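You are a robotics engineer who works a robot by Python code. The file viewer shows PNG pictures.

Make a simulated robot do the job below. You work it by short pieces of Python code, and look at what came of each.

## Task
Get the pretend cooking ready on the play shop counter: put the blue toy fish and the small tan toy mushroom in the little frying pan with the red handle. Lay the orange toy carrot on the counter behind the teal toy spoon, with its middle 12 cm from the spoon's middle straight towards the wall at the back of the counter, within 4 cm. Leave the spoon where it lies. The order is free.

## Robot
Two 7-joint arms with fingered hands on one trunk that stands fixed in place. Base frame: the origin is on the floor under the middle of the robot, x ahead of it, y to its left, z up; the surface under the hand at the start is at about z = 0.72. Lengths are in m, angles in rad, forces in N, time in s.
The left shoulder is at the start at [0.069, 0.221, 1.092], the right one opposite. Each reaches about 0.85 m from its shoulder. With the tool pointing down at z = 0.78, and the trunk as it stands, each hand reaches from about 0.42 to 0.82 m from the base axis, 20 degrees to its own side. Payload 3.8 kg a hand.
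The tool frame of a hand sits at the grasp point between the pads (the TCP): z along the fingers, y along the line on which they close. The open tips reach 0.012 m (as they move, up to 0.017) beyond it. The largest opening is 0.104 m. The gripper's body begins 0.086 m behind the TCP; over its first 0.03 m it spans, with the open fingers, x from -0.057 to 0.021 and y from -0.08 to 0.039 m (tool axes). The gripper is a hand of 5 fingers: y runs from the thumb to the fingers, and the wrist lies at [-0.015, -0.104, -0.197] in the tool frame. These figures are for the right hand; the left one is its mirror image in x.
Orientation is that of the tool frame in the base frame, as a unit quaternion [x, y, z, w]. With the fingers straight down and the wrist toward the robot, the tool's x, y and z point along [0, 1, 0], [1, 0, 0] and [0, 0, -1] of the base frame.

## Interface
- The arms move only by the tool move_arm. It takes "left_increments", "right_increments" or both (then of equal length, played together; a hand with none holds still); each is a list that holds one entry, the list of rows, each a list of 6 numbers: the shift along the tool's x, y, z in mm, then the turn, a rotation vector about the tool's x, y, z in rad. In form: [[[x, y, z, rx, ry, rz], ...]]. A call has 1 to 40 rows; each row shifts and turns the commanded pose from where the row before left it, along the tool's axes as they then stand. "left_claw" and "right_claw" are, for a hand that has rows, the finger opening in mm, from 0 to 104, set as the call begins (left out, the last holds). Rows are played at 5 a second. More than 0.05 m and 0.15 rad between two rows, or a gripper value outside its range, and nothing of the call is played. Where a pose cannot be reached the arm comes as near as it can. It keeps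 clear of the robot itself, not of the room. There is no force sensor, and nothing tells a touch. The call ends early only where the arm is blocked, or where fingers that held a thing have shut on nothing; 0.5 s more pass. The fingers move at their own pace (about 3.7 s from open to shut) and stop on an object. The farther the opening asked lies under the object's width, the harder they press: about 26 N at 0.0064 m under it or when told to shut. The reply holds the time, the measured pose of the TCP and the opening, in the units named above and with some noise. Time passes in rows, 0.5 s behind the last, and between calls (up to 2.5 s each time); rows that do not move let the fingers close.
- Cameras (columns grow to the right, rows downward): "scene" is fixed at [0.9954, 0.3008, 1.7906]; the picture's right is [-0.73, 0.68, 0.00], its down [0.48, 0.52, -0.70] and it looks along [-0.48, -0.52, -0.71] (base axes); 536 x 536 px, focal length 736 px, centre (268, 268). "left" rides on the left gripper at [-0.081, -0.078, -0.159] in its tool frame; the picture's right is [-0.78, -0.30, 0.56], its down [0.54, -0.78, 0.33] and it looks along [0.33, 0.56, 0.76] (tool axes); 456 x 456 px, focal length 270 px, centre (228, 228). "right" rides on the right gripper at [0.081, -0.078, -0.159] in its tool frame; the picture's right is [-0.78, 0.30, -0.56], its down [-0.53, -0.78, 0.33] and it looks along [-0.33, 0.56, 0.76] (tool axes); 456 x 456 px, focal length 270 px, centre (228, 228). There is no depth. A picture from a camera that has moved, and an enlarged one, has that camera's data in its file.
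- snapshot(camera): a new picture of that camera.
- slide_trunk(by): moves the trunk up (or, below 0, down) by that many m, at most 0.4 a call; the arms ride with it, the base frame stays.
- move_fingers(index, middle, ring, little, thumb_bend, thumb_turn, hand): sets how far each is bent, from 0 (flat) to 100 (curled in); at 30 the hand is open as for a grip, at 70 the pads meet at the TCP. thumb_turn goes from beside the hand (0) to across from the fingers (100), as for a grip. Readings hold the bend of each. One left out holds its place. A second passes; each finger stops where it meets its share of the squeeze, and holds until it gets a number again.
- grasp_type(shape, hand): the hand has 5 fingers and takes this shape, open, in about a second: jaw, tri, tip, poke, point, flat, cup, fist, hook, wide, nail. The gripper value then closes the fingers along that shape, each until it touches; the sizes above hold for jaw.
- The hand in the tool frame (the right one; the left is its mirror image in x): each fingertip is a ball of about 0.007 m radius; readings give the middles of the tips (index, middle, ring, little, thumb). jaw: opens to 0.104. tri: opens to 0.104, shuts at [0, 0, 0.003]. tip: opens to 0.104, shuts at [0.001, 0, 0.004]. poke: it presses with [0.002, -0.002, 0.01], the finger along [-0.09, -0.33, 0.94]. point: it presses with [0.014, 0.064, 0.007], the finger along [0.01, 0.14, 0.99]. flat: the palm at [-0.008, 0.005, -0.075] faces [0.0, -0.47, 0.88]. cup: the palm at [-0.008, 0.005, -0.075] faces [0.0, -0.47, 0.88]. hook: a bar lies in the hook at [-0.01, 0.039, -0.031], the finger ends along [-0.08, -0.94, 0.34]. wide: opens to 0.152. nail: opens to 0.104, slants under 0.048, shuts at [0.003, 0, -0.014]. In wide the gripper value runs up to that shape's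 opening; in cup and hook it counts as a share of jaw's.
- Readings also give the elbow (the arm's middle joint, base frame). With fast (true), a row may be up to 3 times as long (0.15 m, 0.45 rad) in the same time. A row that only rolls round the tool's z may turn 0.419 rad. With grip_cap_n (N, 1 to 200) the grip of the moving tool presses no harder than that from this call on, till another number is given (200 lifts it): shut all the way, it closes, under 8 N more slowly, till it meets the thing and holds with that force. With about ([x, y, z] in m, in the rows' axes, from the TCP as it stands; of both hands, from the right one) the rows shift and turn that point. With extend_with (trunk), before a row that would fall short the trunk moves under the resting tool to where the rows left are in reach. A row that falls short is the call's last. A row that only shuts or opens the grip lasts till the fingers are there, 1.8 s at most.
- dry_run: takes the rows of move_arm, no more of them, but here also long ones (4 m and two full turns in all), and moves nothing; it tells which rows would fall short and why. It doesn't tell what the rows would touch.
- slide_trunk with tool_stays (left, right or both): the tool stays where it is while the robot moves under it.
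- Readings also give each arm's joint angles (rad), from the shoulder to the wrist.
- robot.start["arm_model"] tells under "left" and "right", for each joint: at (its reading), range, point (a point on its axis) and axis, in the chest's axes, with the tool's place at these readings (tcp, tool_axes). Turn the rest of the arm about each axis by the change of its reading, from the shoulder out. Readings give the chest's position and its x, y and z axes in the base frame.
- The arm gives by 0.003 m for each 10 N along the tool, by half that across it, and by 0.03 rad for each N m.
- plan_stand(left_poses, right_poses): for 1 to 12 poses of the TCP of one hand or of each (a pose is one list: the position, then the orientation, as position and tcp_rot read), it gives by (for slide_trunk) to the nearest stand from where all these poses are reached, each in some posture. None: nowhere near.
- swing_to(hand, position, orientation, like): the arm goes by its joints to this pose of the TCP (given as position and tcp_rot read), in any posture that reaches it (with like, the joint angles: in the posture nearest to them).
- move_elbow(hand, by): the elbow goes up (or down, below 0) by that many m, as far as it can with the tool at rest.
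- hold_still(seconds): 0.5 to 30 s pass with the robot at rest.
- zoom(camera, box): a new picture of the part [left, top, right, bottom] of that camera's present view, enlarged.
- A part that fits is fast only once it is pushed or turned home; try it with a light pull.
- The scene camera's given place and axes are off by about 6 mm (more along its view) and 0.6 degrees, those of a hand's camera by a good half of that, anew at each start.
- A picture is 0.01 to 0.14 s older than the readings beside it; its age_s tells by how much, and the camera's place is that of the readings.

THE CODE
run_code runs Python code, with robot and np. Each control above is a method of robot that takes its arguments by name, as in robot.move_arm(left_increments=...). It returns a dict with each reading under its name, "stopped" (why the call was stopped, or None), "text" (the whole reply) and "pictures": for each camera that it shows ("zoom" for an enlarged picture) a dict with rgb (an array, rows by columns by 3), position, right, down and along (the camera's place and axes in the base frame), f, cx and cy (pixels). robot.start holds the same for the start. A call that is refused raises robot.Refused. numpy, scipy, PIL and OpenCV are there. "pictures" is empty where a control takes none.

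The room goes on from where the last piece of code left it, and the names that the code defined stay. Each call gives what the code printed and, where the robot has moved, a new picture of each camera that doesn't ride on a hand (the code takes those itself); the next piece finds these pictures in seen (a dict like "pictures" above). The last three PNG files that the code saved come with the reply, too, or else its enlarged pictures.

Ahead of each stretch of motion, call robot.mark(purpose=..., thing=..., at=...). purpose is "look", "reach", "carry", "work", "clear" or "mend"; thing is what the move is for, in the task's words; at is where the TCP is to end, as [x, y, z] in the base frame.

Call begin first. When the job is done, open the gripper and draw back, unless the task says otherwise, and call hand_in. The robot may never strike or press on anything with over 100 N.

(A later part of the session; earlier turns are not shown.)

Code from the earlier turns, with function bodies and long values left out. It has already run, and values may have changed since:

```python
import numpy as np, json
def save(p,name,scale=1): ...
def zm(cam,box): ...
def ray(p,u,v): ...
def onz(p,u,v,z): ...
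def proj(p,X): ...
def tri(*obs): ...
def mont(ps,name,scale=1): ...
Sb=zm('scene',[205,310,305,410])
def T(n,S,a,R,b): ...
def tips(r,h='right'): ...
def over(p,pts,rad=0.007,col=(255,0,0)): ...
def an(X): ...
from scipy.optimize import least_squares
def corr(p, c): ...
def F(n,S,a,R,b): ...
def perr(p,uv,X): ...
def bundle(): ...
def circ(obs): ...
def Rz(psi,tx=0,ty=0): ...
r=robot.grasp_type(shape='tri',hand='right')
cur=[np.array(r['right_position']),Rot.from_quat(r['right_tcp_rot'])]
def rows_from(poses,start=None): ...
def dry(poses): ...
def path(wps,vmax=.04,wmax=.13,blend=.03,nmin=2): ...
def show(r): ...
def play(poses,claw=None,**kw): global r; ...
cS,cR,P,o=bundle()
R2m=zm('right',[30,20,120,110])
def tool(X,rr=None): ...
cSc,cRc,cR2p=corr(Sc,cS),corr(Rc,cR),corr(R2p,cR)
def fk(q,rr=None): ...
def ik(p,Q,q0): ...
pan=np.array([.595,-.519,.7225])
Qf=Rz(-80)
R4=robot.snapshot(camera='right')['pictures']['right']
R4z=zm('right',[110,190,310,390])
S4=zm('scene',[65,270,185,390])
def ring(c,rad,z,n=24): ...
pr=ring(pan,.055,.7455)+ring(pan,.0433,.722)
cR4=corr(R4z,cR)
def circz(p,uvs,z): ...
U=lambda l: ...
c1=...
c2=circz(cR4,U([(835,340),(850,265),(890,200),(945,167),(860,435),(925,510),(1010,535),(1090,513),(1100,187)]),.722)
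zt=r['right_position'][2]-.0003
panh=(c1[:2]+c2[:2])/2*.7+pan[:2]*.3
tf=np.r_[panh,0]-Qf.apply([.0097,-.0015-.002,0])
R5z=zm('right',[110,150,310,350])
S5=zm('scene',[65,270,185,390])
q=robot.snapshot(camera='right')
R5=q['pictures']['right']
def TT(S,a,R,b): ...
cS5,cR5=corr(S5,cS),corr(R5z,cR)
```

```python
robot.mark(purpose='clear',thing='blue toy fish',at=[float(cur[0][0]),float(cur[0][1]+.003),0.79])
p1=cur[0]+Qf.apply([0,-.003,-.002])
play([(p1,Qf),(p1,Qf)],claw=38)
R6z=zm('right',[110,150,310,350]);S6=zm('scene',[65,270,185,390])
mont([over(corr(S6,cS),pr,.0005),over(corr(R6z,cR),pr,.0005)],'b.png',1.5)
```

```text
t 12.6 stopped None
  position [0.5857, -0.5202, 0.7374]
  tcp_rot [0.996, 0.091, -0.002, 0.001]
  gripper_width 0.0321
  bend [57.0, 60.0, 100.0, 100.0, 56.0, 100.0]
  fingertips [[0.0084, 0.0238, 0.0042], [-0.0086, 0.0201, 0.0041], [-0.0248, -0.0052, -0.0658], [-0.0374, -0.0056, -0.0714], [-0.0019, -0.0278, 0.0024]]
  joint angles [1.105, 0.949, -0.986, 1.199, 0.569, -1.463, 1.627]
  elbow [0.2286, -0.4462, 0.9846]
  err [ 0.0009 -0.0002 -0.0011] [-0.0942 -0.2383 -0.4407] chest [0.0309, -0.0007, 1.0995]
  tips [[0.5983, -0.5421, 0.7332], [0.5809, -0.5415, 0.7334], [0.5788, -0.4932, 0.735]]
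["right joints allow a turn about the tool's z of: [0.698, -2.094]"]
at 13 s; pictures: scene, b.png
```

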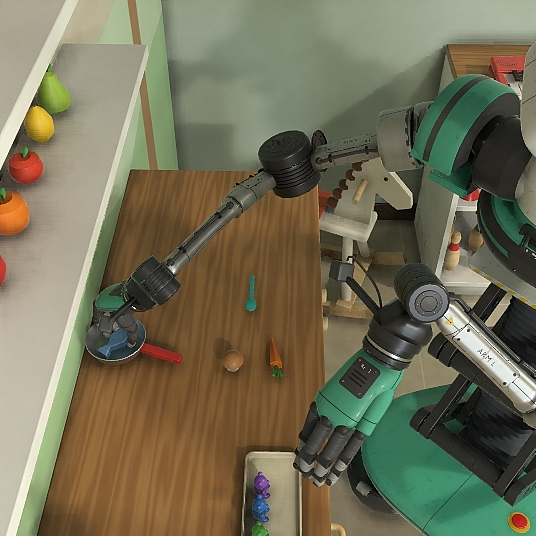

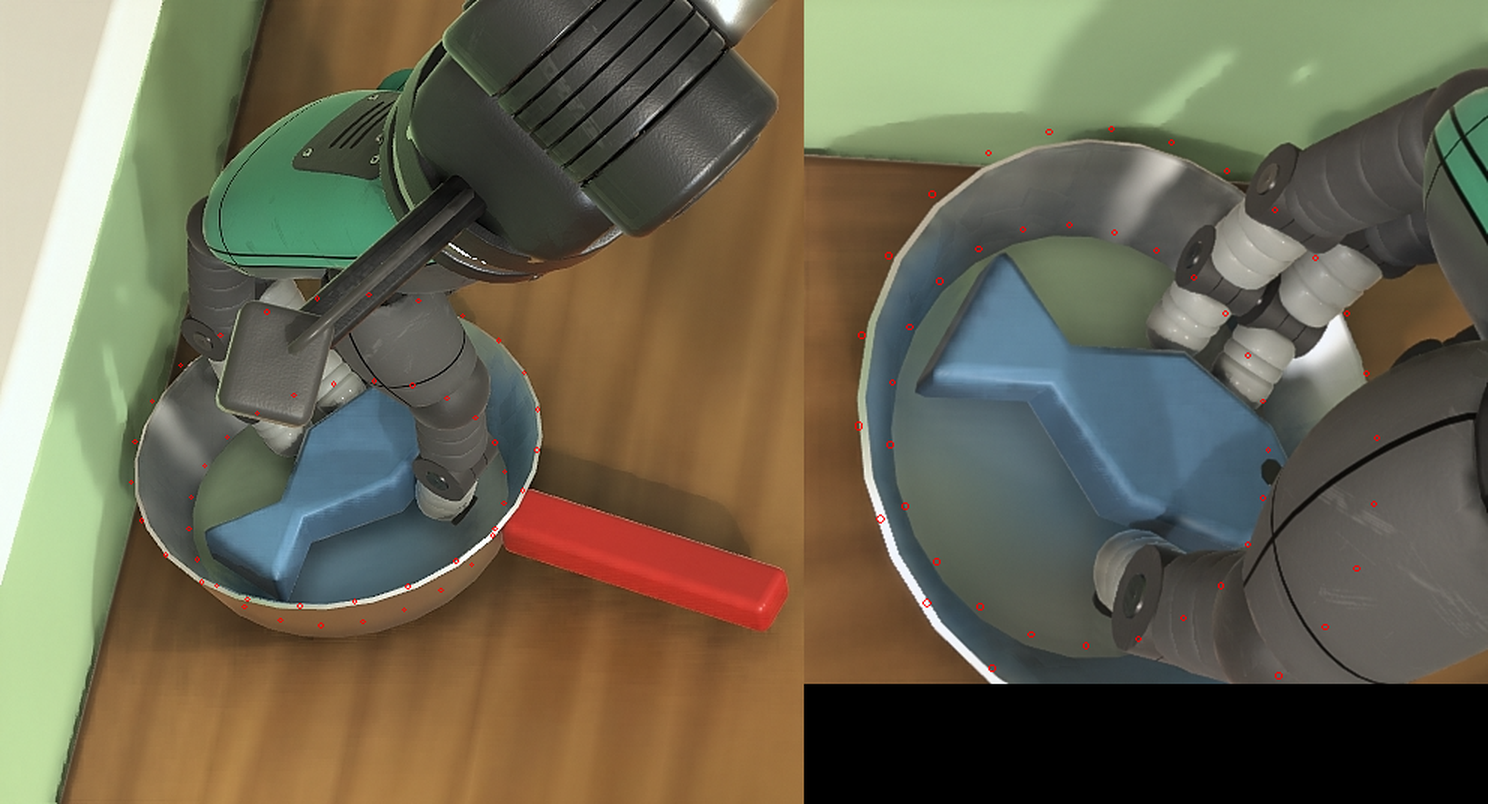

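```python
mu=np.array([.4725,-.333]);Qm=Rz(-15)
robot.mark(purpose='reach',thing='small tan toy mushroom',at=[.4725,-.333,.745])
pp=path([([*cur[0][:2],.785],Qf),([.50,-.38,.81],Rz(-28)),([*mu,.79],Qm)],vmax=.035,blend=.02)
print(len(pp));dry(pp)
play(pp,claw=56)
R7=robot.snapshot(camera='right')['pictures']['right']
R7z=zm('right',[130,180,290,340]);S7=zm('scene',[78,290,188,400]);S7m=zm('scene',[185,295,285,395])
mr=ring(mu,.0196,.7426)+ring(mu,.01,.72)
mont([over(over(corr(S7m,cS),mr,.0005),tips(r)[[0,1,4]]),over(over(corr(R7z,cR),mr,.0005),tips(r)[[0,1,4]])],'b.png',1.5);save(R7,'a.png',2);save(S7,'c.png',1.5)
```

```text
13
every row is in reach
right fingertips at the last pose, as now bent (base frame): [[0.497, -0.331, 0.786], [0.489, -0.347, 0.786], [0.461, -0.356, 0.856], [0.457, -0.368, 0.861], [0.445, -0.327, 0.787]]
t 15.7 stopped None
  position [0.4713, -0.3348, 0.7906]
  tcp_rot [0.793, 0.609, 0.0, 0.001]
  gripper_width 0.0563
  bend [48.0, 48.0, 95.0, 96.0, 48.0, 100.0]
  fingertips [[0.0092, 0.035, 0.0044], [-0.0088, 0.0354, 0.0036], [-0.0254, -0.0075, -0.0554], [-0.0369, -0.008, -0.0621], [-0.0001, -0.0351, 0.0028]]
  joint angles [0.85, 1.501, -0.967, 2.218, 0.709, -1.051, 1.218]
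  elbow [0.1095, -0.5099, 1.0672]
  err [-0.0012 -0.0018  0.0006] [-0.0909 -0.0698 -0.0463] chest [0.0307, -0.0007, 1.0995]
  tips [[0.5075, -0.3349, 0.7862], [0.5032, -0.3524, 0.7871], [0.4374, -0.3258, 0.7877]]
["right joints allow a turn about the tool's z of: [1.92, -3.84]"]
at 16 s; pictures: scene, b.png, a.png, c.png
```

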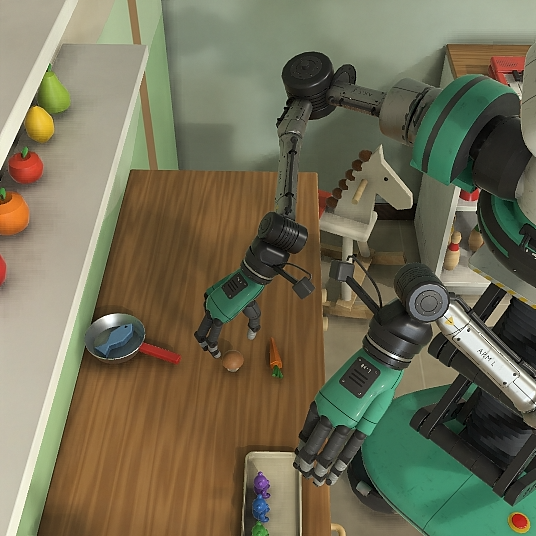

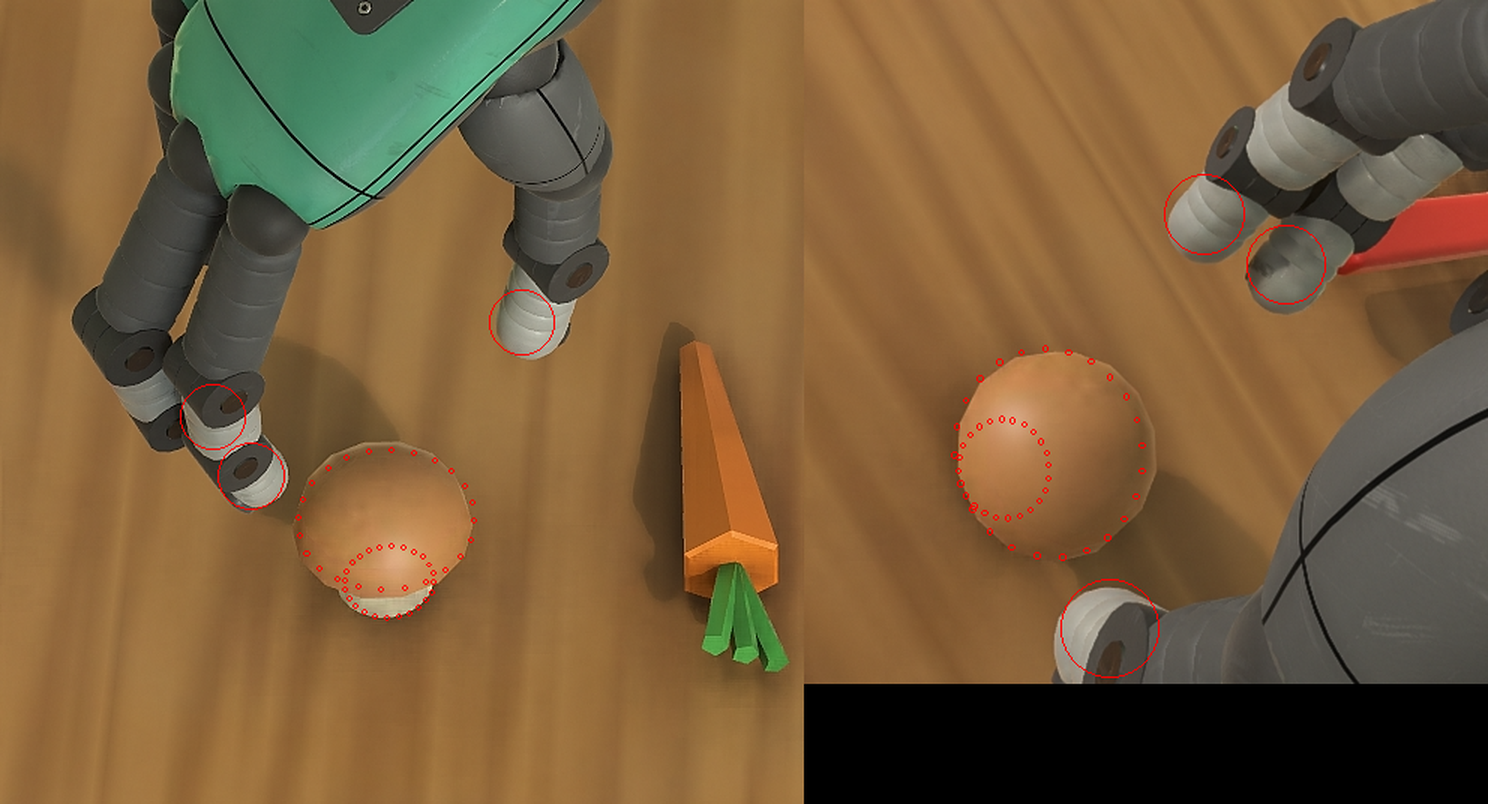

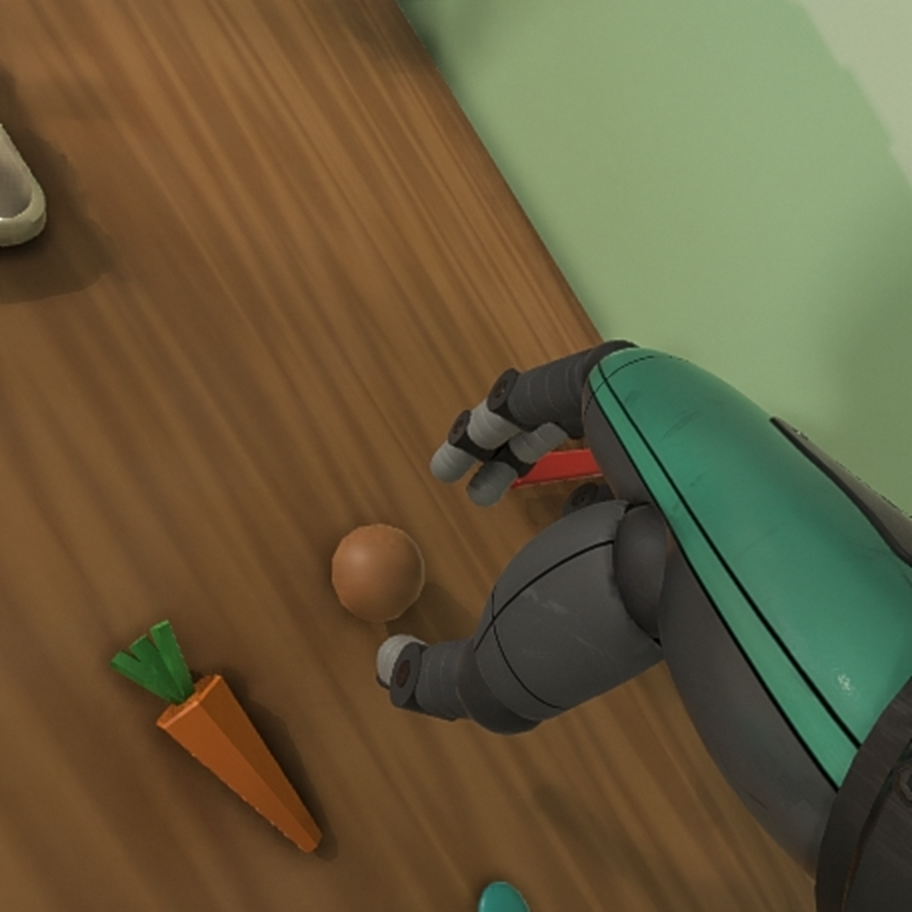

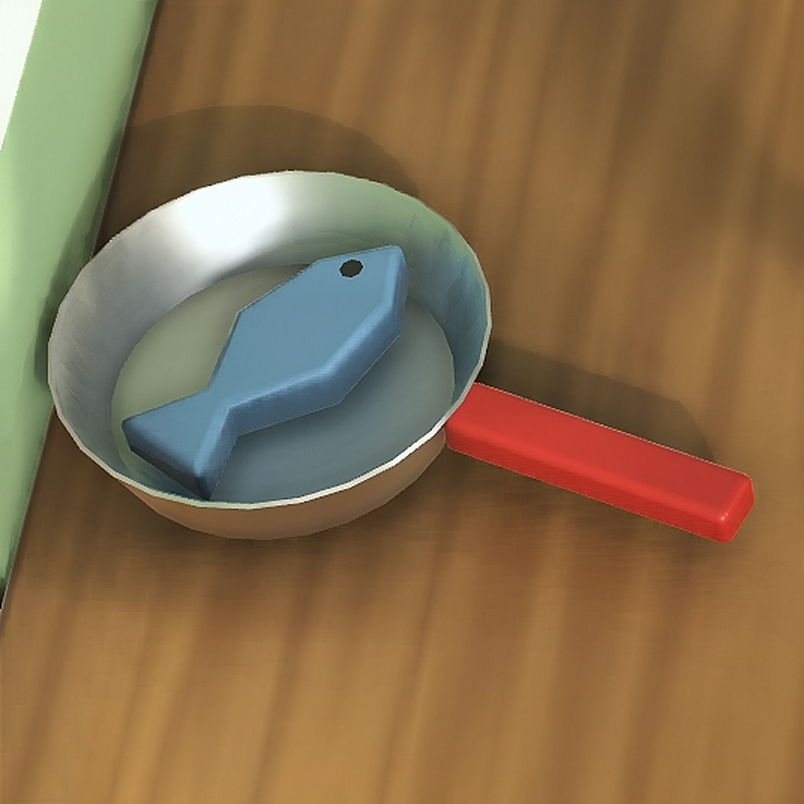

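```python
cS7=corr(S7,cS)
V=lambda l:[(u/1.5,v/1.5) for u,v in l]
pc=circz(cS7,V([(48,365),(75,285),(140,218),(215,182),(300,171),(400,192),(470,250),(491,320),(478,375),(440,425),(330,490),(240,507),(150,495),(75,440)]),.7455);print(pc)
for zf in (.735,.738):
    fo=np.array([onz(cS7,u,v,zf)[:2] for u,v in V([(399,247),(392,310),(332,375),(230,407),(200,470),(123,423),(210,386),(238,314),(314,261)])])
    def dseg(p,a,b):
        t=np.clip((p-a)@(b-a)/((b-a)@(b-a)),0,1);return np.linalg.norm(p-a-t*(b-a))
    print(zf,(fo-pc[:2]).round(4).tolist(),np.linalg.norm(fo-pc[:2],axis=1))
    for ang in range(50,135,10):
        p=pc[:2]+.029*np.array([np.cos(np.radians(ang)),np.sin(np.radians(ang))])
        print(ang,p,round(min(dseg(p,fo[i-1],fo[i]) for i in range(len(fo))),4))
print(tri((corr(Sb,cS),148,266),(corr(R7z,cR),(1057-804)/1.5,456/1.5),(corr(R2m,cR),330/1.5,301/1.5)),onz(corr(R7z,cR),(1057-804)/1.5,456/1.5,.7426))
cR7=corr(R7,cR)
print('carrot',[onz(cR7,u/2,v/2,z) for u,v,z in [(314,847,.726),(158,722,.735),(219,676,.735),(140,642,.733)]])
print(tri((corr(Sb,cS),357,149),(cR7,314/2,847/2)),tri((corr(Sb,cS),380,274),(cR7,197/2,703/2)))
```

```text
[ 0.5942 -0.5207  0.0545]
0.735 [[-0.045, -0.0095], [-0.0311, 0.0064], [-0.0076, 0.0133], [0.0169, 0.0043], [0.0339, 0.0157], [0.0392, -0.0098], [0.0167, -0.0047], [-0.002, -0.0193], [-0.0264, -0.0206]] [0.0459 0.0318 0.0154 0.0175 0.0373 0.0404 0.0173 0.0195 0.0335]
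50 [ 0.6128 -0.4985] 0.0139
60 [ 0.6087 -0.4956] 0.0186
70 [ 0.6041 -0.4934] 0.0191
80 [ 0.5992 -0.4921] 0.0186
90 [ 0.5942 -0.4917] 0.0173
100 [ 0.5891 -0.4921] 0.0154
110 [ 0.5842 -0.4934] 0.0141
120 [ 0.5797 -0.4956] 0.0132
130 [ 0.5755 -0.4985] 0.0116
0.738 [[-0.0437, -0.0071], [-0.0299, 0.0087], [-0.0064, 0.0156], [0.018, 0.0066], [0.0349, 0.018], [0.0402, -0.0074], [0.0178, -0.0024], [-0.0009, -0.017], [-0.0252, -0.0182]] [0.0443 0.0312 0.0169 0.0192 0.0393 0.0409 0.0179 0.017  0.0311]
50 [ 0.6128 -0.4985] 0.0126
60 [ 0.6087 -0.4956] 0.0161
70 [ 0.6041 -0.4934] 0.0165
80 [ 0.5992 -0.4921] 0.0161
90 [ 0.5942 -0.4917] 0.0148
100 [ 0.5891 -0.4921] 0.013
110 [ 0.5842 -0.4934] 0.0121
120 [ 0.5797 -0.4956] 0.0114
130 [ 0.5755 -0.4985] 0.0098
(array([ 0.4721, -0.3334,  0.7425]), [0.0009, 0.0007, 0.0008]) [ 0.4716 -0.3339  0.7426]
carrot [array([ 0.3769, -0.3331,  0.726 ]), array([ 0.412 , -0.2707,  0.735 ]), array([ 0.4271, -0.285 ,  0.735 ]), array([ 0.4343, -0.2586,  0.733 ])]
(array([ 0.376 , -0.3345,  0.722 ]), [0.0003, 0.0003]) (array([ 0.4182, -0.2794,  0.7403]), [0.0002, 0.0002])
at 16 s; pictures: none, as the robot has not moved
```

```python
mu=np.array([.4725,-.3328])
play(path([([*mu,.746],Qm)],vmax=.025))
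play([(cur[0],cur[1])],claw=0,grip_cap_n=8)
R8z=zm('right',[130,180,290,340]);S8=zm('scene',[185,295,285,395])
mont([over(over(corr(S8,cS),mr,.0005),tips(r)[[0,1,4]]),over(over(corr(R8z,cR),mr,.0005),tips(r)[[0,1,4]])],'b.png',1.5)
```

```text
t 16.9 stopped None
  position [0.4714, -0.3345, 0.7457]
  tcp_rot [0.793, 0.609, 0.0, 0.0]
  gripper_width 0.0563
  bend [48.0, 48.0, 95.0, 96.0, 48.0, 100.0]
  fingertips [[0.0092, 0.035, 0.0044], [-0.0088, 0.0354, 0.0036], [-0.0254, -0.0075, -0.0554], [-0.0369, -0.008, -0.0621], [-0.0001, -0.0351, 0.0028]]
  joint angles [0.782, 1.438, -1.012, 2.152, 0.583, -0.995, 1.272]
  elbow [0.1129, -0.5082, 1.0482]
  err [-0.0011 -0.0017 -0.0003] [ 0.      0.     -0.0463] chest [0.0308, -0.0008, 1.0995]
  tips [[0.5076, -0.3346, 0.7413], [0.5033, -0.3521, 0.7421], [0.4375, -0.3255, 0.7429]]
["right joints allow a turn about the tool's z of: [2.094, -3.84]"]
t 18.8 stopped None
  position [0.4712, -0.3346, 0.7461]
  tcp_rot [0.793, 0.609, -0.001, 0.001]
  gripper_width 0.0305
  bend [59.0, 59.0, 99.0, 99.0, 56.0, 100.0]
  fingertips [[0.0091, 0.0211, 0.0039], [-0.009, 0.0214, 0.0039], [-0.0254, -0.0061, -0.0603], [-0.036, -0.008, -0.0658], [-0.0006, -0.0258, 0.0039]]
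  joint angles [0.782, 1.438, -1.012, 2.152, 0.581, -0.995, 1.274]
  elbow [0.1129, -0.5082, 1.0482]
  err [-0.0013 -0.0018  0.0001] [-0.0212 -0.1607 -0.0463] chest [0.0307, -0.0007, 1.0995]
  tips [[0.4939, -0.3313, 0.7422], [0.4896, -0.3488, 0.7422], [0.4461, -0.3285, 0.7422]]
["right joints allow a turn about the tool's z of: [2.094, -3.84]"]
at 19 s; pictures: scene, b.png
```

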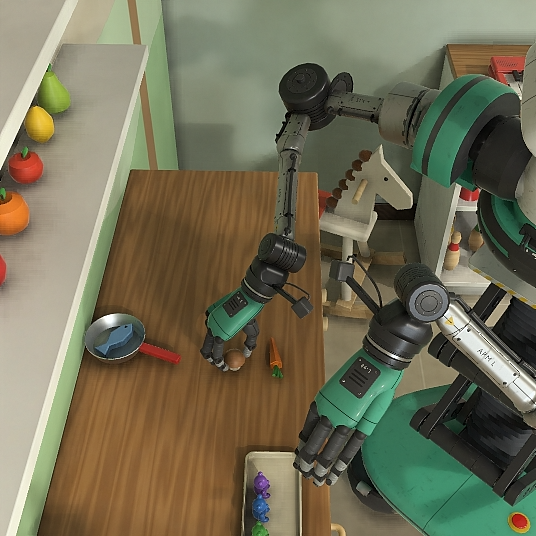

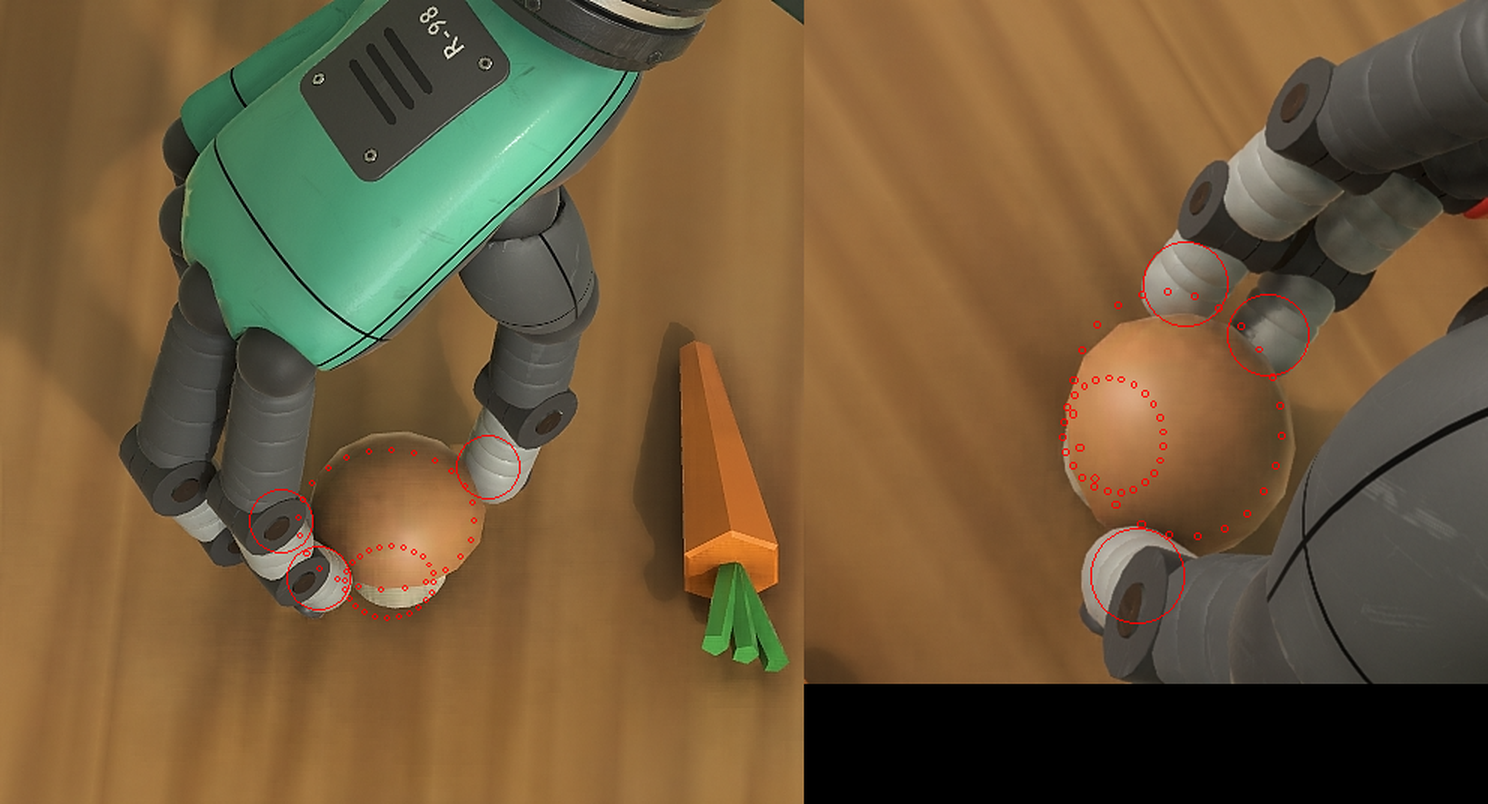

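```python
mt=tool(onz(corr(R8z,cR),(1181-804)/1.5,434/1.5,.7426));print(mt, tool(onz(corr(S8,cS),398/1.5,510/1.5,.7426)))
Qp=Rz(-21);spot=np.array([.6030,-.4927,0]);tm=spot-Qp.apply([mt[0],mt[1],0])
robot.mark(purpose='carry',thing='small tan toy mushroom',at=[float(tm[0]),float(tm[1]),.75])
pp=path([([*mu,.805],Qm),([*tm[:2],.805],Qp),([*tm[:2],.78],Qp)],vmax=.03,blend=.025)
print(len(pp));dry(pp+[([*tm[:2],.748],Qp)])
play(pp)
R9z=zm('right',[130,170,330,370]);S9=zm('scene',[65,270,185,390])
mont([over(corr(S9,cS),ring(spot,.01,.723),.0005),over(corr(R9z,cR),ring(spot,.01,.723)+ring(pc,.0545,.7455),.0005)],'b.png',1.5)
```

```text
[ 0.0007 -0.0029  0.0035] [ 0.0009 -0.0026  0.0035]
12
every row is in reach
right fingertips at the last pose, as now bent (base frame): [[0.628, -0.494, 0.744], [0.621, -0.511, 0.744], [0.59, -0.516, 0.809], [0.585, -0.525, 0.814], [0.581, -0.485, 0.745]]
t 21.7 stopped None
  position [0.6054, -0.4944, 0.78]
  tcp_rot [0.823, 0.567, -0.001, -0.002]
  gripper_width 0.0313
  bend [59.0, 59.0, 100.0, 100.0, 55.0, 100.0]
  fingertips [[0.0091, 0.0211, 0.0039], [-0.009, 0.0214, 0.0039], [-0.0251, -0.0035, -0.0663], [-0.0372, -0.0065, -0.0704], [-0.0006, -0.0258, 0.0039]]
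  joint angles [1.063, 1.201, -0.962, 1.393, 0.979, -0.913, 0.637]
  elbow [0.1767, -0.4846, 1.0218]
  err [-0.0001  0.      0.    ] [ 0.2539  0.0354 -0.1292] chest [0.031, -0.0008, 1.0991]
  tips [[0.6283, -0.4934, 0.776], [0.6222, -0.5104, 0.776], [0.5811, -0.4858, 0.7762]]
["right joints allow a turn about the tool's z of: [1.745, -1.222]"]
at 22 s; pictures: scene, b.png
```

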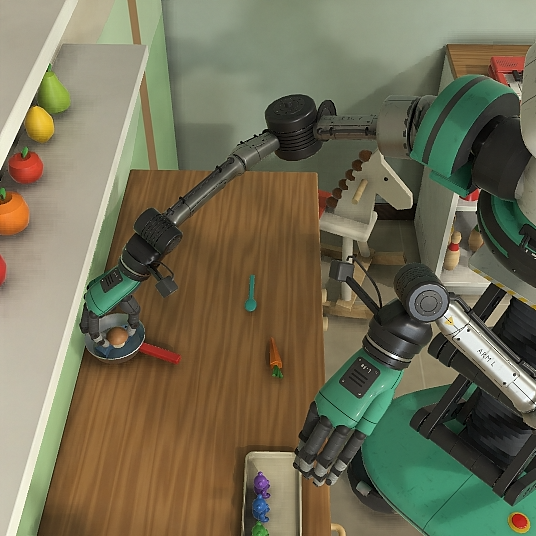

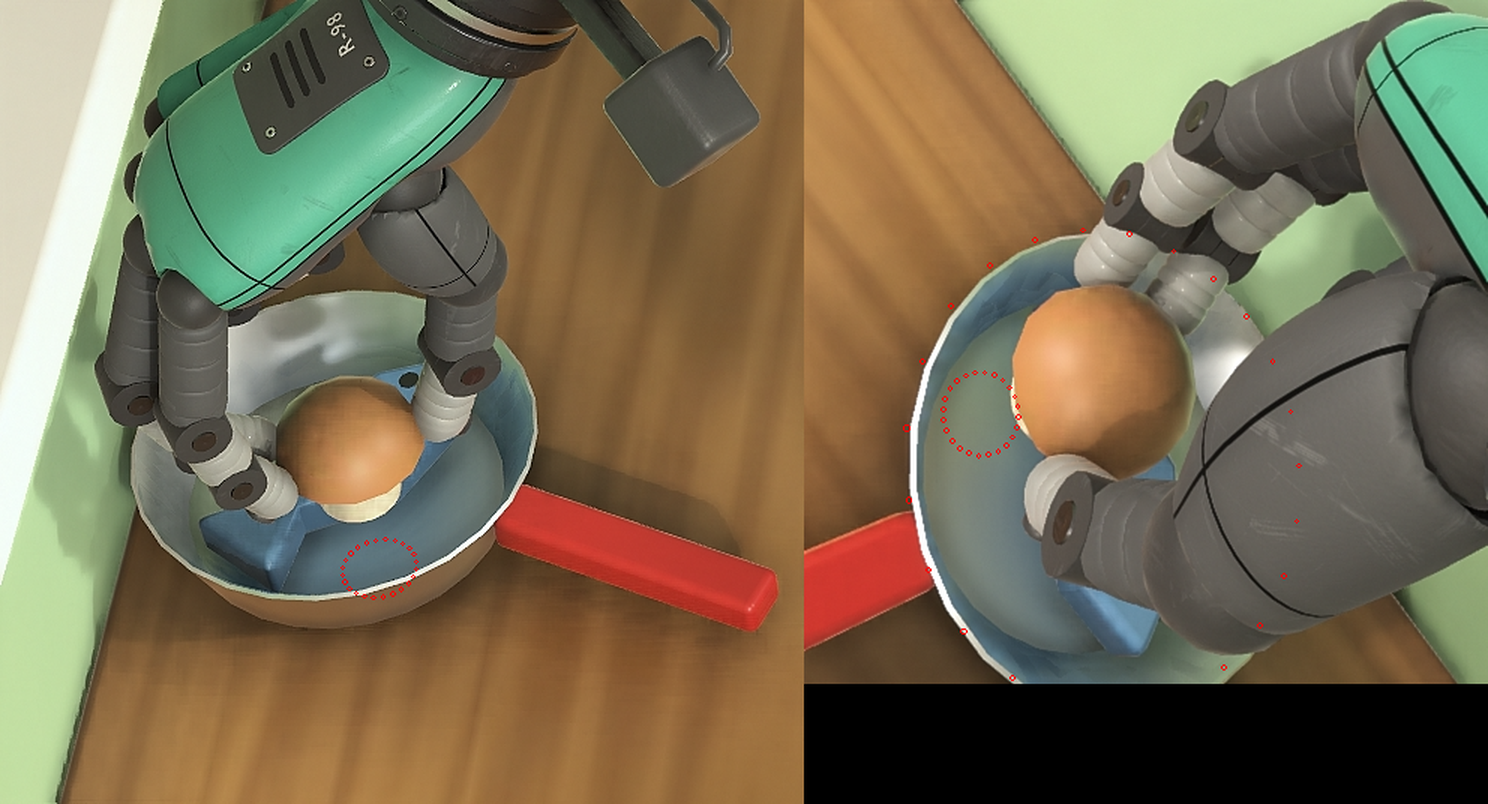

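```python
tm2=tm[:2]+[-.0005,-.0005]
play(path([([*tm2,.7495],Qp)],vmax=.015))
R10z=zm('right',[130,170,330,370]);S10=zm('scene',[65,270,185,390])
mont([over(corr(S10,cS),ring(spot,.01,.723),.0005),over(corr(R10z,cR),ring(spot,.01,.723)+ring(pc,.0545,.7455),.0005)],'b.png',1.5)
```

```text
t 23.2 stopped None
  position [0.6042, -0.4951, 0.7519]
  tcp_rot [0.824, 0.567, -0.001, 0.0]
  gripper_width 0.0312
  bend [61.0, 63.0, 100.0, 100.0, 55.0, 100.0]
  fingertips [[0.0079, 0.0189, 0.0044], [-0.0091, 0.0176, 0.0029], [-0.0251, -0.0035, -0.0663], [-0.0372, -0.0065, -0.0704], [0.0009, -0.0254, 0.002]]
  joint angles [1.023, 1.173, -0.972, 1.354, 0.951, -0.855, 0.651]
  elbow [0.1791, -0.48, 1.0104]
  err [-0.0008 -0.0002  0.0024] [ 0.0649 -0.0944 -0.0642] chest [0.0294, -0.0004, 1.1001]
  tips [[0.6247, -0.4945, 0.7475], [0.6174, -0.5099, 0.749], [0.5808, -0.4852, 0.7499]]
["right joints allow a turn about the tool's z of: [1.745, -1.222]"]
at 23 s; pictures: scene, b.png
```

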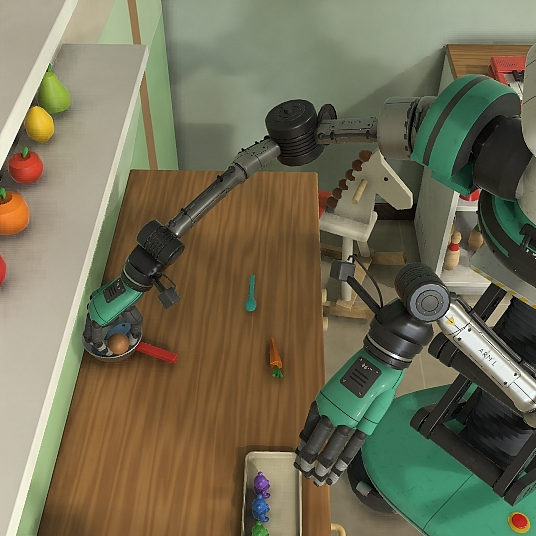

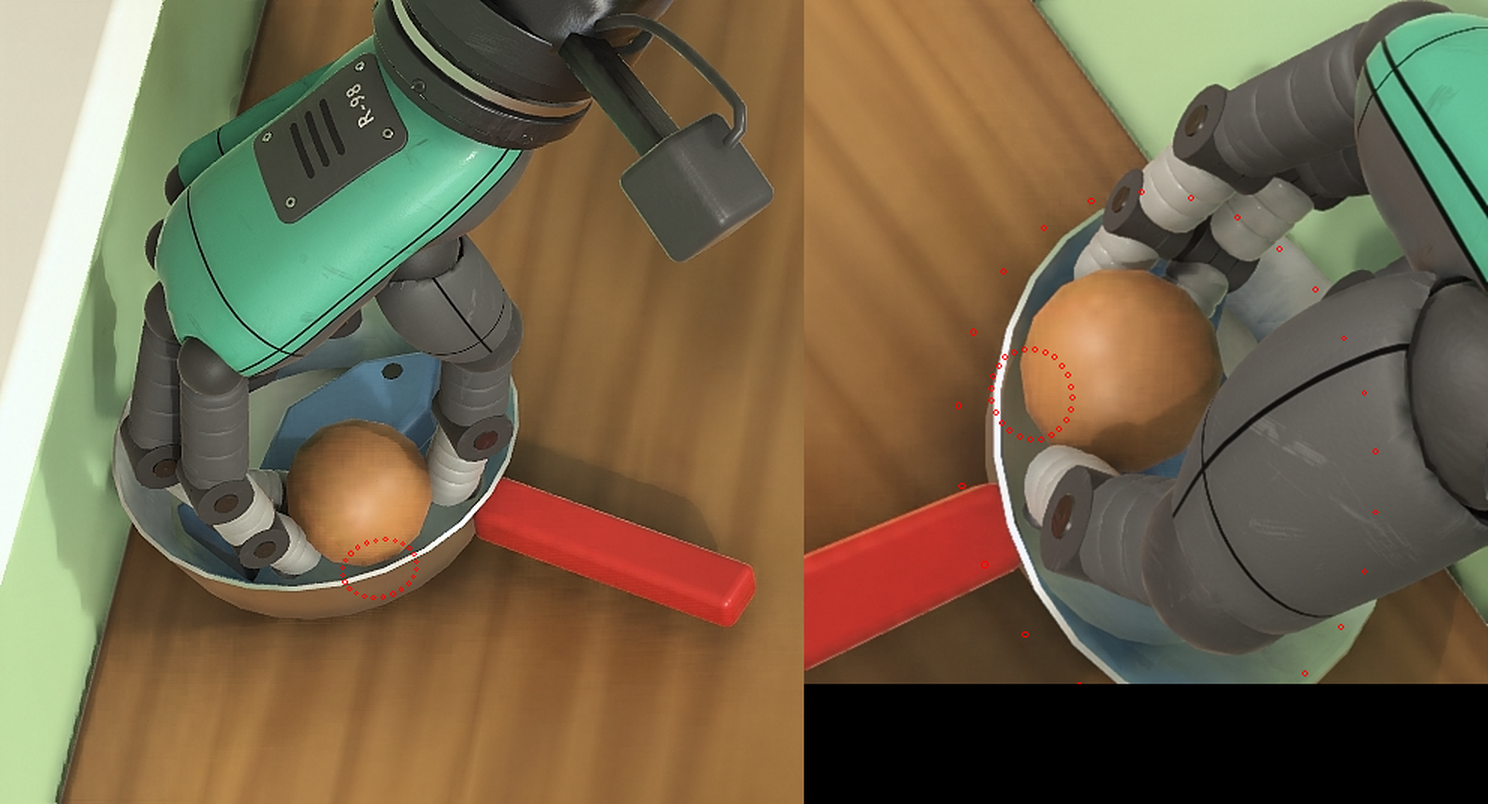

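```python
print('before',TT(S9,(350,440),R9z,(1103,382)))
X,e=TT(S10,(359,493),R10z,(1121,371));print('now',X,e,tool(X))
cS10,cR10=corr(S10,cS),corr(R10z,cR)
rs=V([(114,450),(125,510),(170,555),(230,581),(300,588),(370,576),(430,548),(480,505),(515,440),(517,400)])
rh=U([(1095,216),(1036,270),(1005,345),(997,430),(1007,520),(1040,595),(1078,650),(1120,682)])
print(circ([(cS10,*q) for q in rs]+[(cR10,*q) for q in rh]))
cS9,cR9=corr(S9,cS),corr(R9z,cR)
print('rim9',circ([(cS9,*q) for q in V([(131,470),(145,520),(200,573),(300,600),(400,584),(470,546),(520,490),(537,425),(370,291),(300,298)])]+[(cR9,*q) for q in U([(1085,235),(1020,250),(960,298),(925,365),(912,460),(922,545),(958,620),(1010,675)])]))
print('bot9',circ([(cS7,*q) for q in V([(111,420),(125,365),(170,312),(230,278),(290,264),(430,315),(453,365)])]+[(cR9,*q) for q in U([(1015,315),(965,345),(935,400),(923,470),(940,550),(985,612),(1050,648)])]))
A=zm('right',[180,230,280,330]);B=zm('scene',[88,308,158,378]);mont([B,A],'b.png',1.5)
```

```text
before (array([ 0.6022, -0.4955,  0.7746]), [0.0003, 0.0003])
now [ 0.6028 -0.4962  0.7528] [0.0007, 0.0007] [-0.0015 -0.0009 -0.0009]
(array([ 0.5952, -0.5284,  0.744 ,  0.0546]), np.float64(0.0009104562292035628))
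rim9 (array([ 0.5937, -0.5219,  0.7437,  0.0546]), np.float64(0.0010062896287342388))
bot9 (array([ 0.5932, -0.5225,  0.7202,  0.0427]), np.float64(0.000783742533433246))
at 23 s; pictures: b.png
```

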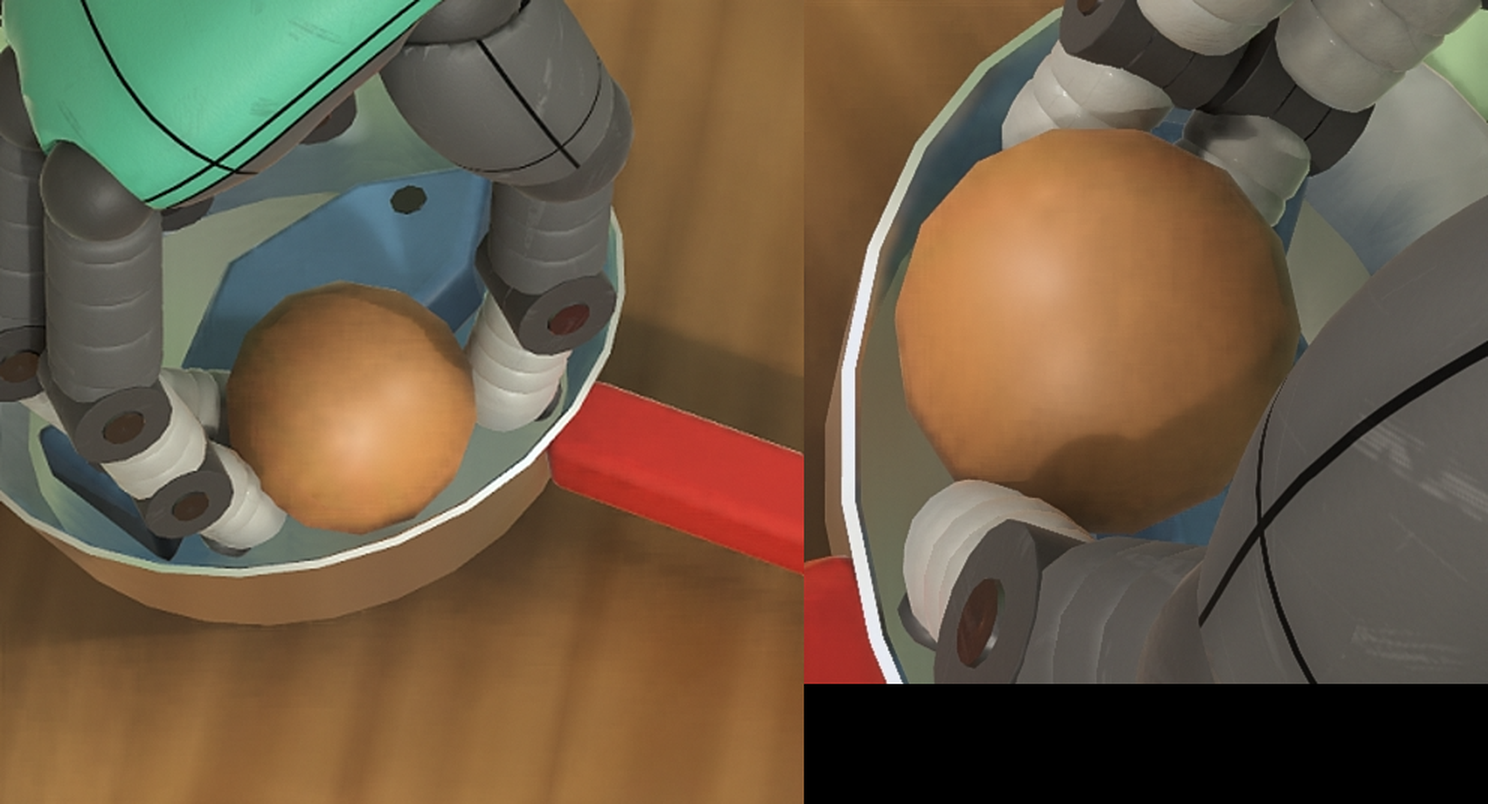

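```python
cB,cA=corr(B,cS),corr(A,cR)
silB=V([(345,282),(390,288),(432,313),(461,352),(475,402),(470,447),(445,490),(412,519),(360,534),(312,527),(275,505),(240,462),(227,405),(238,350),(265,314),(305,290)])
silA=U([(1062,128),(1140,131),(1215,168),(1275,235),(1298,322),(1285,390),(1215,497),(1130,531),(950,478),(905,400),(896,310),(918,228),(982,158)])
def ellres(c,ax,a,b,obs):
    Mx=(np.eye(3)-np.outer(ax,ax))/a+np.outer(ax,ax)/b;out=[]
    for p,u,v in obs:
        o,d=ray(p,u,v);o=Mx@(o-c);d=Mx@d;d/=np.linalg.norm(d);out.append(np.linalg.norm(o-(o@d)*d)-1)
    return np.array(out)*a*1000
# shape from upright views
ob0=[(corr(R2m,cR),*q) for q in V([(212,113),(310,117),(378,140),(450,193),(518,264),(541,325),(546,390),(534,448),(482,485),(410,490),(335,476),(250,435),(190,392),(131,328),(108,252),(128,195),(154,138)])]
ob1=[(corr(S7m,cS),*q) for q in V([(385,441),(430,450),(462,478),(474,522),(462,560),(425,590),(380,598),(335,588),(303,560),(294,525),(305,482),(338,452)])]
o=least_squares(lambda x:np.r_[ellres(x[:3],np.array([0,0,1.]),x[6],x[7],ob0),ellres(x[3:6],np.array([0,0,1.]),x[6],x[7],ob1),(x[:3]-x[3:6])*300],[.472,-.333,.7426]*2+[.0196,.0126],x_scale=.01);print(o.x,o.cost);ca,cb=o.x[6:]
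def axv(x):return np.array([x[0],x[1],1])/np.linalg.norm([x[0],x[1],1])
for i0 in ([0,.5],[.3,.5],[-.3,.3],[0,1.]):
    o=least_squares(lambda x:np.r_[ellres(x[:3],axv(x[6:]),ca,cb,[(cB,*q) for q in silB]),ellres(x[3:6],axv(x[6:]),ca,cb,[(cA,*q) for q in silA]),(x[:3]-x[3:6])*300],[*X,*X,*i0],x_scale=[.01]*6+[1,1])
    ax=axv(o.x[6:]);print(o.x[:6],ax,np.degrees(np.arccos(ax[2])),np.degrees(np.arctan2(ax[1],ax[0])),o.cost)
for n,a,b in [('eye',(408,199),(351,268)),('w1',(230,263),(238,314)),('t1',(41,430),(123,423))]:
    print(n,onz(cB,a[0]/1.5,a[1]/1.5,.738),onz(cS7,b[0]/1.5,b[1]/1.5,.738))
print('fish before',(fo+pc[:2]).round(4).tolist())
print('fish nose tri',tri((cS7,403/1.5,250/1.5),(cR9,(1135-804)/1.5,655/1.5)))
```

```text
[ 0.4734 -0.3329  0.7419  0.4729 -0.3333  0.7426  0.02    0.0118] 2.006703854823031
[ 0.6029 -0.4952  0.7533  0.6033 -0.4959  0.7538] [-0.143   0.6362  0.7581] 40.70061643991191 102.66814449589053 0.3970056659562523
[ 0.6029 -0.4952  0.7533  0.6033 -0.4959  0.7538] [-0.143   0.6362  0.7581] 40.70062167883012 102.66814808657405 0.3970056659536716
[ 0.6029 -0.4952  0.7533  0.6033 -0.4959  0.7538] [-0.143   0.6362  0.7581] 40.70064556457002 102.66813732223558 0.3970056659491235
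[ 0.6029 -0.4952  0.7533  0.6033 -0.4959  0.7538] [-0.143   0.6362  0.7581] 40.70060034489956 102.66815334879199 0.39700566596773235
eye [ 0.565  -0.5364  0.738 ] [ 0.5635 -0.5305  0.738 ]
w1 [ 0.5938 -0.545   0.738 ] [ 0.5933 -0.5376  0.738 ]
t1 [ 0.6355 -0.5369  0.738 ] [ 0.6344 -0.5281  0.738 ]
fish before [[1.1446, -1.0485], [1.1584, -1.0326], [1.1819, -1.0257], [1.2064, -1.0347], [1.2232, -1.0233], [1.2286, -1.0487], [1.2061, -1.0437], [1.1875, -1.0583], [1.1632, -1.0595]]
fish nose tri (array([ 0.5494, -0.5289,  0.7357]), [0.0006, 0.0006])
at 23 s; pictures: none, as the robot has not moved
```

```python
robot.mark(purpose='clear',thing='small tan toy mushroom',at=[.603,-.494,0.80])
p1=cur[0]+Qp.apply([-.001,-.002,-.004])
play([(p1,Qp),(p1,Qp),(p1,Qp)],claw=47)
R11z=zm('right',[130,170,330,370]);S11=zm('scene',[65,270,185,390])
mont([S11,R11z],'b.png',1.5)
```

```text
t 24.3 stopped None
  position [0.6021, -0.4961, 0.7547]
  tcp_rot [0.824, 0.567, -0.001, -0.001]
  gripper_width 0.0449
  bend [53.0, 53.0, 99.0, 100.0, 55.0, 100.0]
  fingertips [[0.0082, 0.0288, 0.0036], [-0.0095, 0.0287, 0.0039], [-0.0243, -0.006, -0.0614], [-0.0368, -0.0075, -0.0668], [-0.0002, -0.0333, 0.0035]]
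  joint angles [1.019, 1.187, -0.969, 1.372, 0.956, -0.859, 0.654]
  elbow [0.1753, -0.4831, 1.0138]
  err [-0.0006 -0.001   0.0012] [ 0.1593 -0.0295 -0.0642] chest [0.0299, -0.0007, 1.0988]
  tips [[0.6319, -0.4987, 0.751], [0.6255, -0.5152, 0.7507], [0.5709, -0.4844, 0.7513]]
["right joints allow a turn about the tool's z of: [1.745, -1.222]"]
at 25 s; pictures: scene, b.png
```

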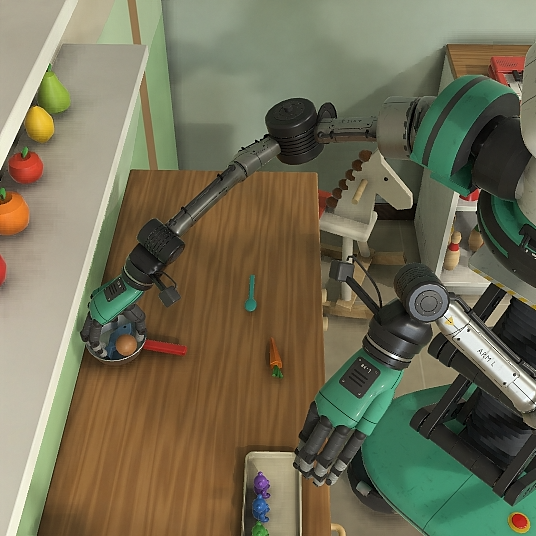

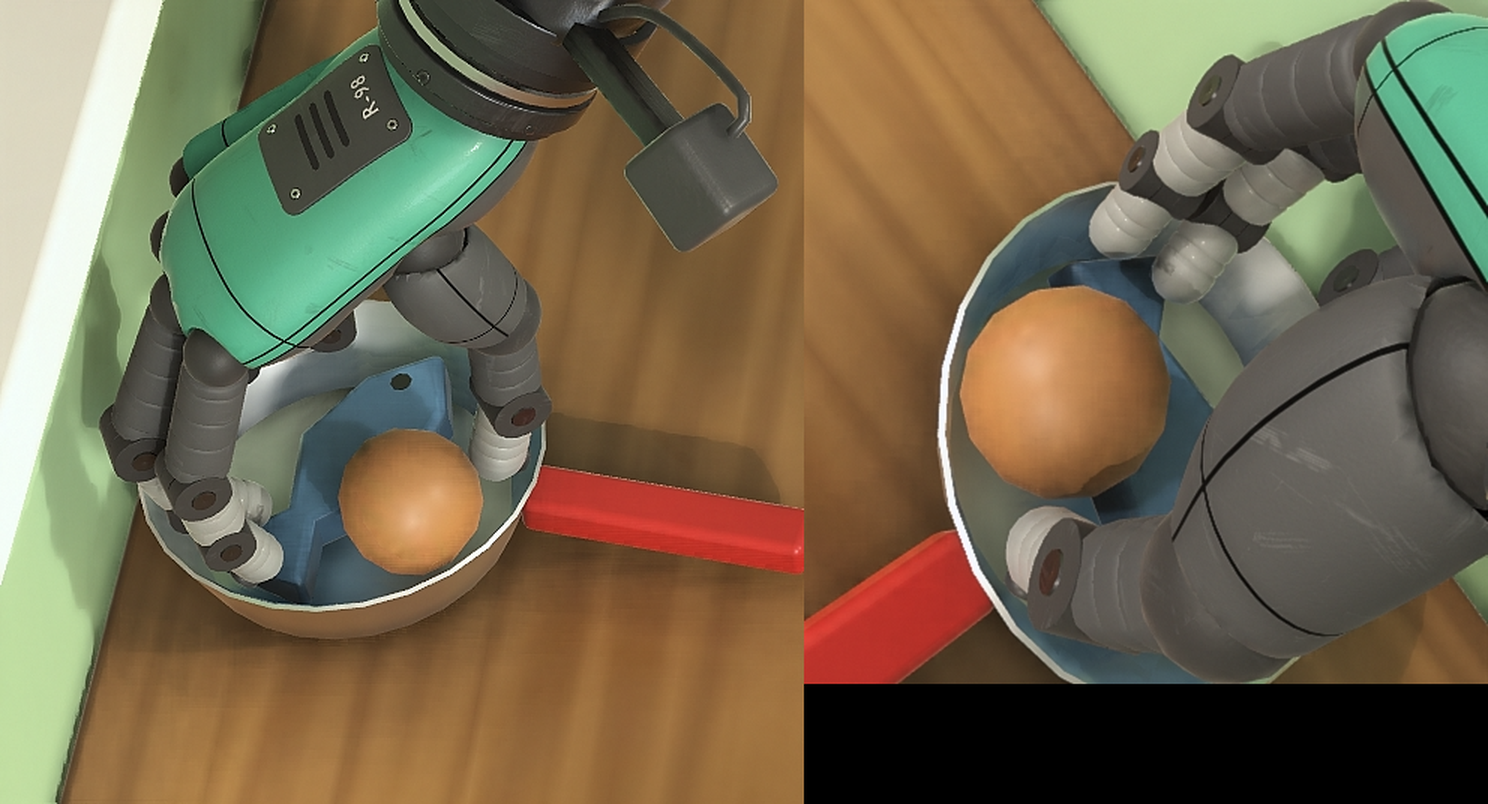

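```python
cS11,cR11=corr(S11,cS),corr(R11z,cR)
X,e=TT(S11,(411,502),R11z,(1066,392));print(X,e)
silB=V([(402,429),(432,431),(460,447),(478,475),(483,503),(475,537),(452,563),(420,575),(388,571),(358,551),(341,520),(339,490),(352,458),(375,437)])
silA=U([(1047,287),(1088,287),(1127,306),(1157,342),(1170,388),(1162,428),(1140,464),(1105,490),(1060,499),(1022,489),(987,462),(965,425),(961,385),(972,342),(1003,305)])
for i0 in ([0,.5],[.3,.5],[-.3,.3]):
    o=least_squares(lambda x:np.r_[ellres(x[:3],axv(x[6:]),ca,cb,[(cS11,*q) for q in silB]),ellres(x[3:6],axv(x[6:]),ca,cb,[(cR11,*q) for q in silA]),(x[:3]-x[3:6])*300],[*X,*X,*i0],x_scale=[.01]*6+[1,1])
    ax=axv(o.x[6:]);print(o.x[:6],ax,np.degrees(np.arccos(ax[2])),np.degrees(np.arctan2(ax[1],ax[0])),o.cost)
c=circ([(cS11,*q) for q in V([(141,495),(165,548),(240,598),(320,608),(400,596),(470,562),(520,510),(545,440),(380,299)])]+[(cR11,*q) for q in U([(1110,186),(1050,205),(990,255),(955,320),(942,420),(955,520),(990,595),(1040,655)])]);print(c)
h=onz(cS11,795/1.5,532/1.5,.741);h0=P['handle end']
print(np.degrees(np.arctan2(*(h[:2]-c[0][:2])[::-1])),np.degrees(np.arctan2(*(h0[:2]-pan[:2])[::-1])))
```

```text
[ 0.5951 -0.4836  0.7541] [0.0011, 0.0011]
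[ 0.5942 -0.4837  0.7524  0.5965 -0.4852  0.7528] [-0.1286  0.6441  0.754 ] 41.06110791153299 101.2937729347293 0.8139440681084855
[ 0.5942 -0.4837  0.7524  0.5965 -0.4852  0.7528] [-0.1286  0.6441  0.754 ] 41.06116293417247 101.29377847874734 0.8139440680242089
[ 0.5942 -0.4837  0.7524  0.5965 -0.4852  0.7528] [-0.1286  0.6441  0.754 ] 41.061143105494665 101.29377563976512 0.8139440680478395
(array([ 0.5942, -0.5181,  0.7436,  0.0545]), np.float64(0.0012027807478347252))
124.70681041575546 115.74838494195785
at 25 s; pictures: none, as the robot has not moved
```

```python
cg=np.array([.4085,-.2922]);Qc=Rz(-37.7)
robot.mark(purpose='reach',thing='orange toy carrot',at=[.4085,-.2922,.734])
pp=path([([cur[0][0]-.002,cur[0][1]+.001,.815],Qp),([.44,-.325,.81],Rz(-35)),([*(cg+[.001,.0015]),.775],Qc)],vmax=.035,blend=.025)
print(len(pp));dry(pp+[([*cg,.734],Qc)])
play(pp)
R12z=zm('right',[100,190,280,370]);S12=zm('scene',[78,290,198,410]);S12c=zm('scene',[225,295,325,395])
cp=[[.377,-.333,.725],[.4195,-.278,.731],[*cg,.729],[.435,-.257,.733]]
mont([over(over(corr(S12c,cS),cp,.001),tips(r)[[0,1,4]]),over(over(corr(R12z,cR),cp,.001),tips(r)[[0,1,4]])],'b.png',1.5);save(S12,'c.png',1.5)
```

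```text
13
every row is in reach
right fingertips at the last pose, as now bent (base frame): [[0.439, -0.305, 0.73], [0.426, -0.318, 0.73], [0.388, -0.309, 0.792], [0.378, -0.317, 0.798], [0.379, -0.27, 0.731]]
t 27.7 stopped None
  position [0.4086, -0.2917, 0.7739]
  tcp_rot [0.898, 0.44, 0.002, 0.0]
  gripper_width 0.0464
  bend [52.0, 52.0, 95.0, 96.0, 51.0, 100.0]
  fingertips [[0.008, 0.0303, 0.0038], [-0.0094, 0.0306, 0.004], [-0.0255, -0.0064, -0.055], [-0.036, -0.0081, -0.0619], [-0.0001, -0.0311, 0.0026]]
  joint angles [0.866, 1.381, -1.096, 2.424, 0.503, -1.515, 1.766]
  elbow [0.13, -0.5032, 1.0371]
  err [-0.0009 -0.001  -0.0011] [-0.101   0.2057  0.0923] chest [0.0298, -0.0005, 1.0992]
  tips [[0.4375, -0.3039, 0.7702], [0.427, -0.3179, 0.7699], [0.384, -0.2727, 0.7712]]
["right joints allow a turn about the tool's z of: [1.222, -1.047]"]
at 28 s; pictures: scene, b.png, c.png
```

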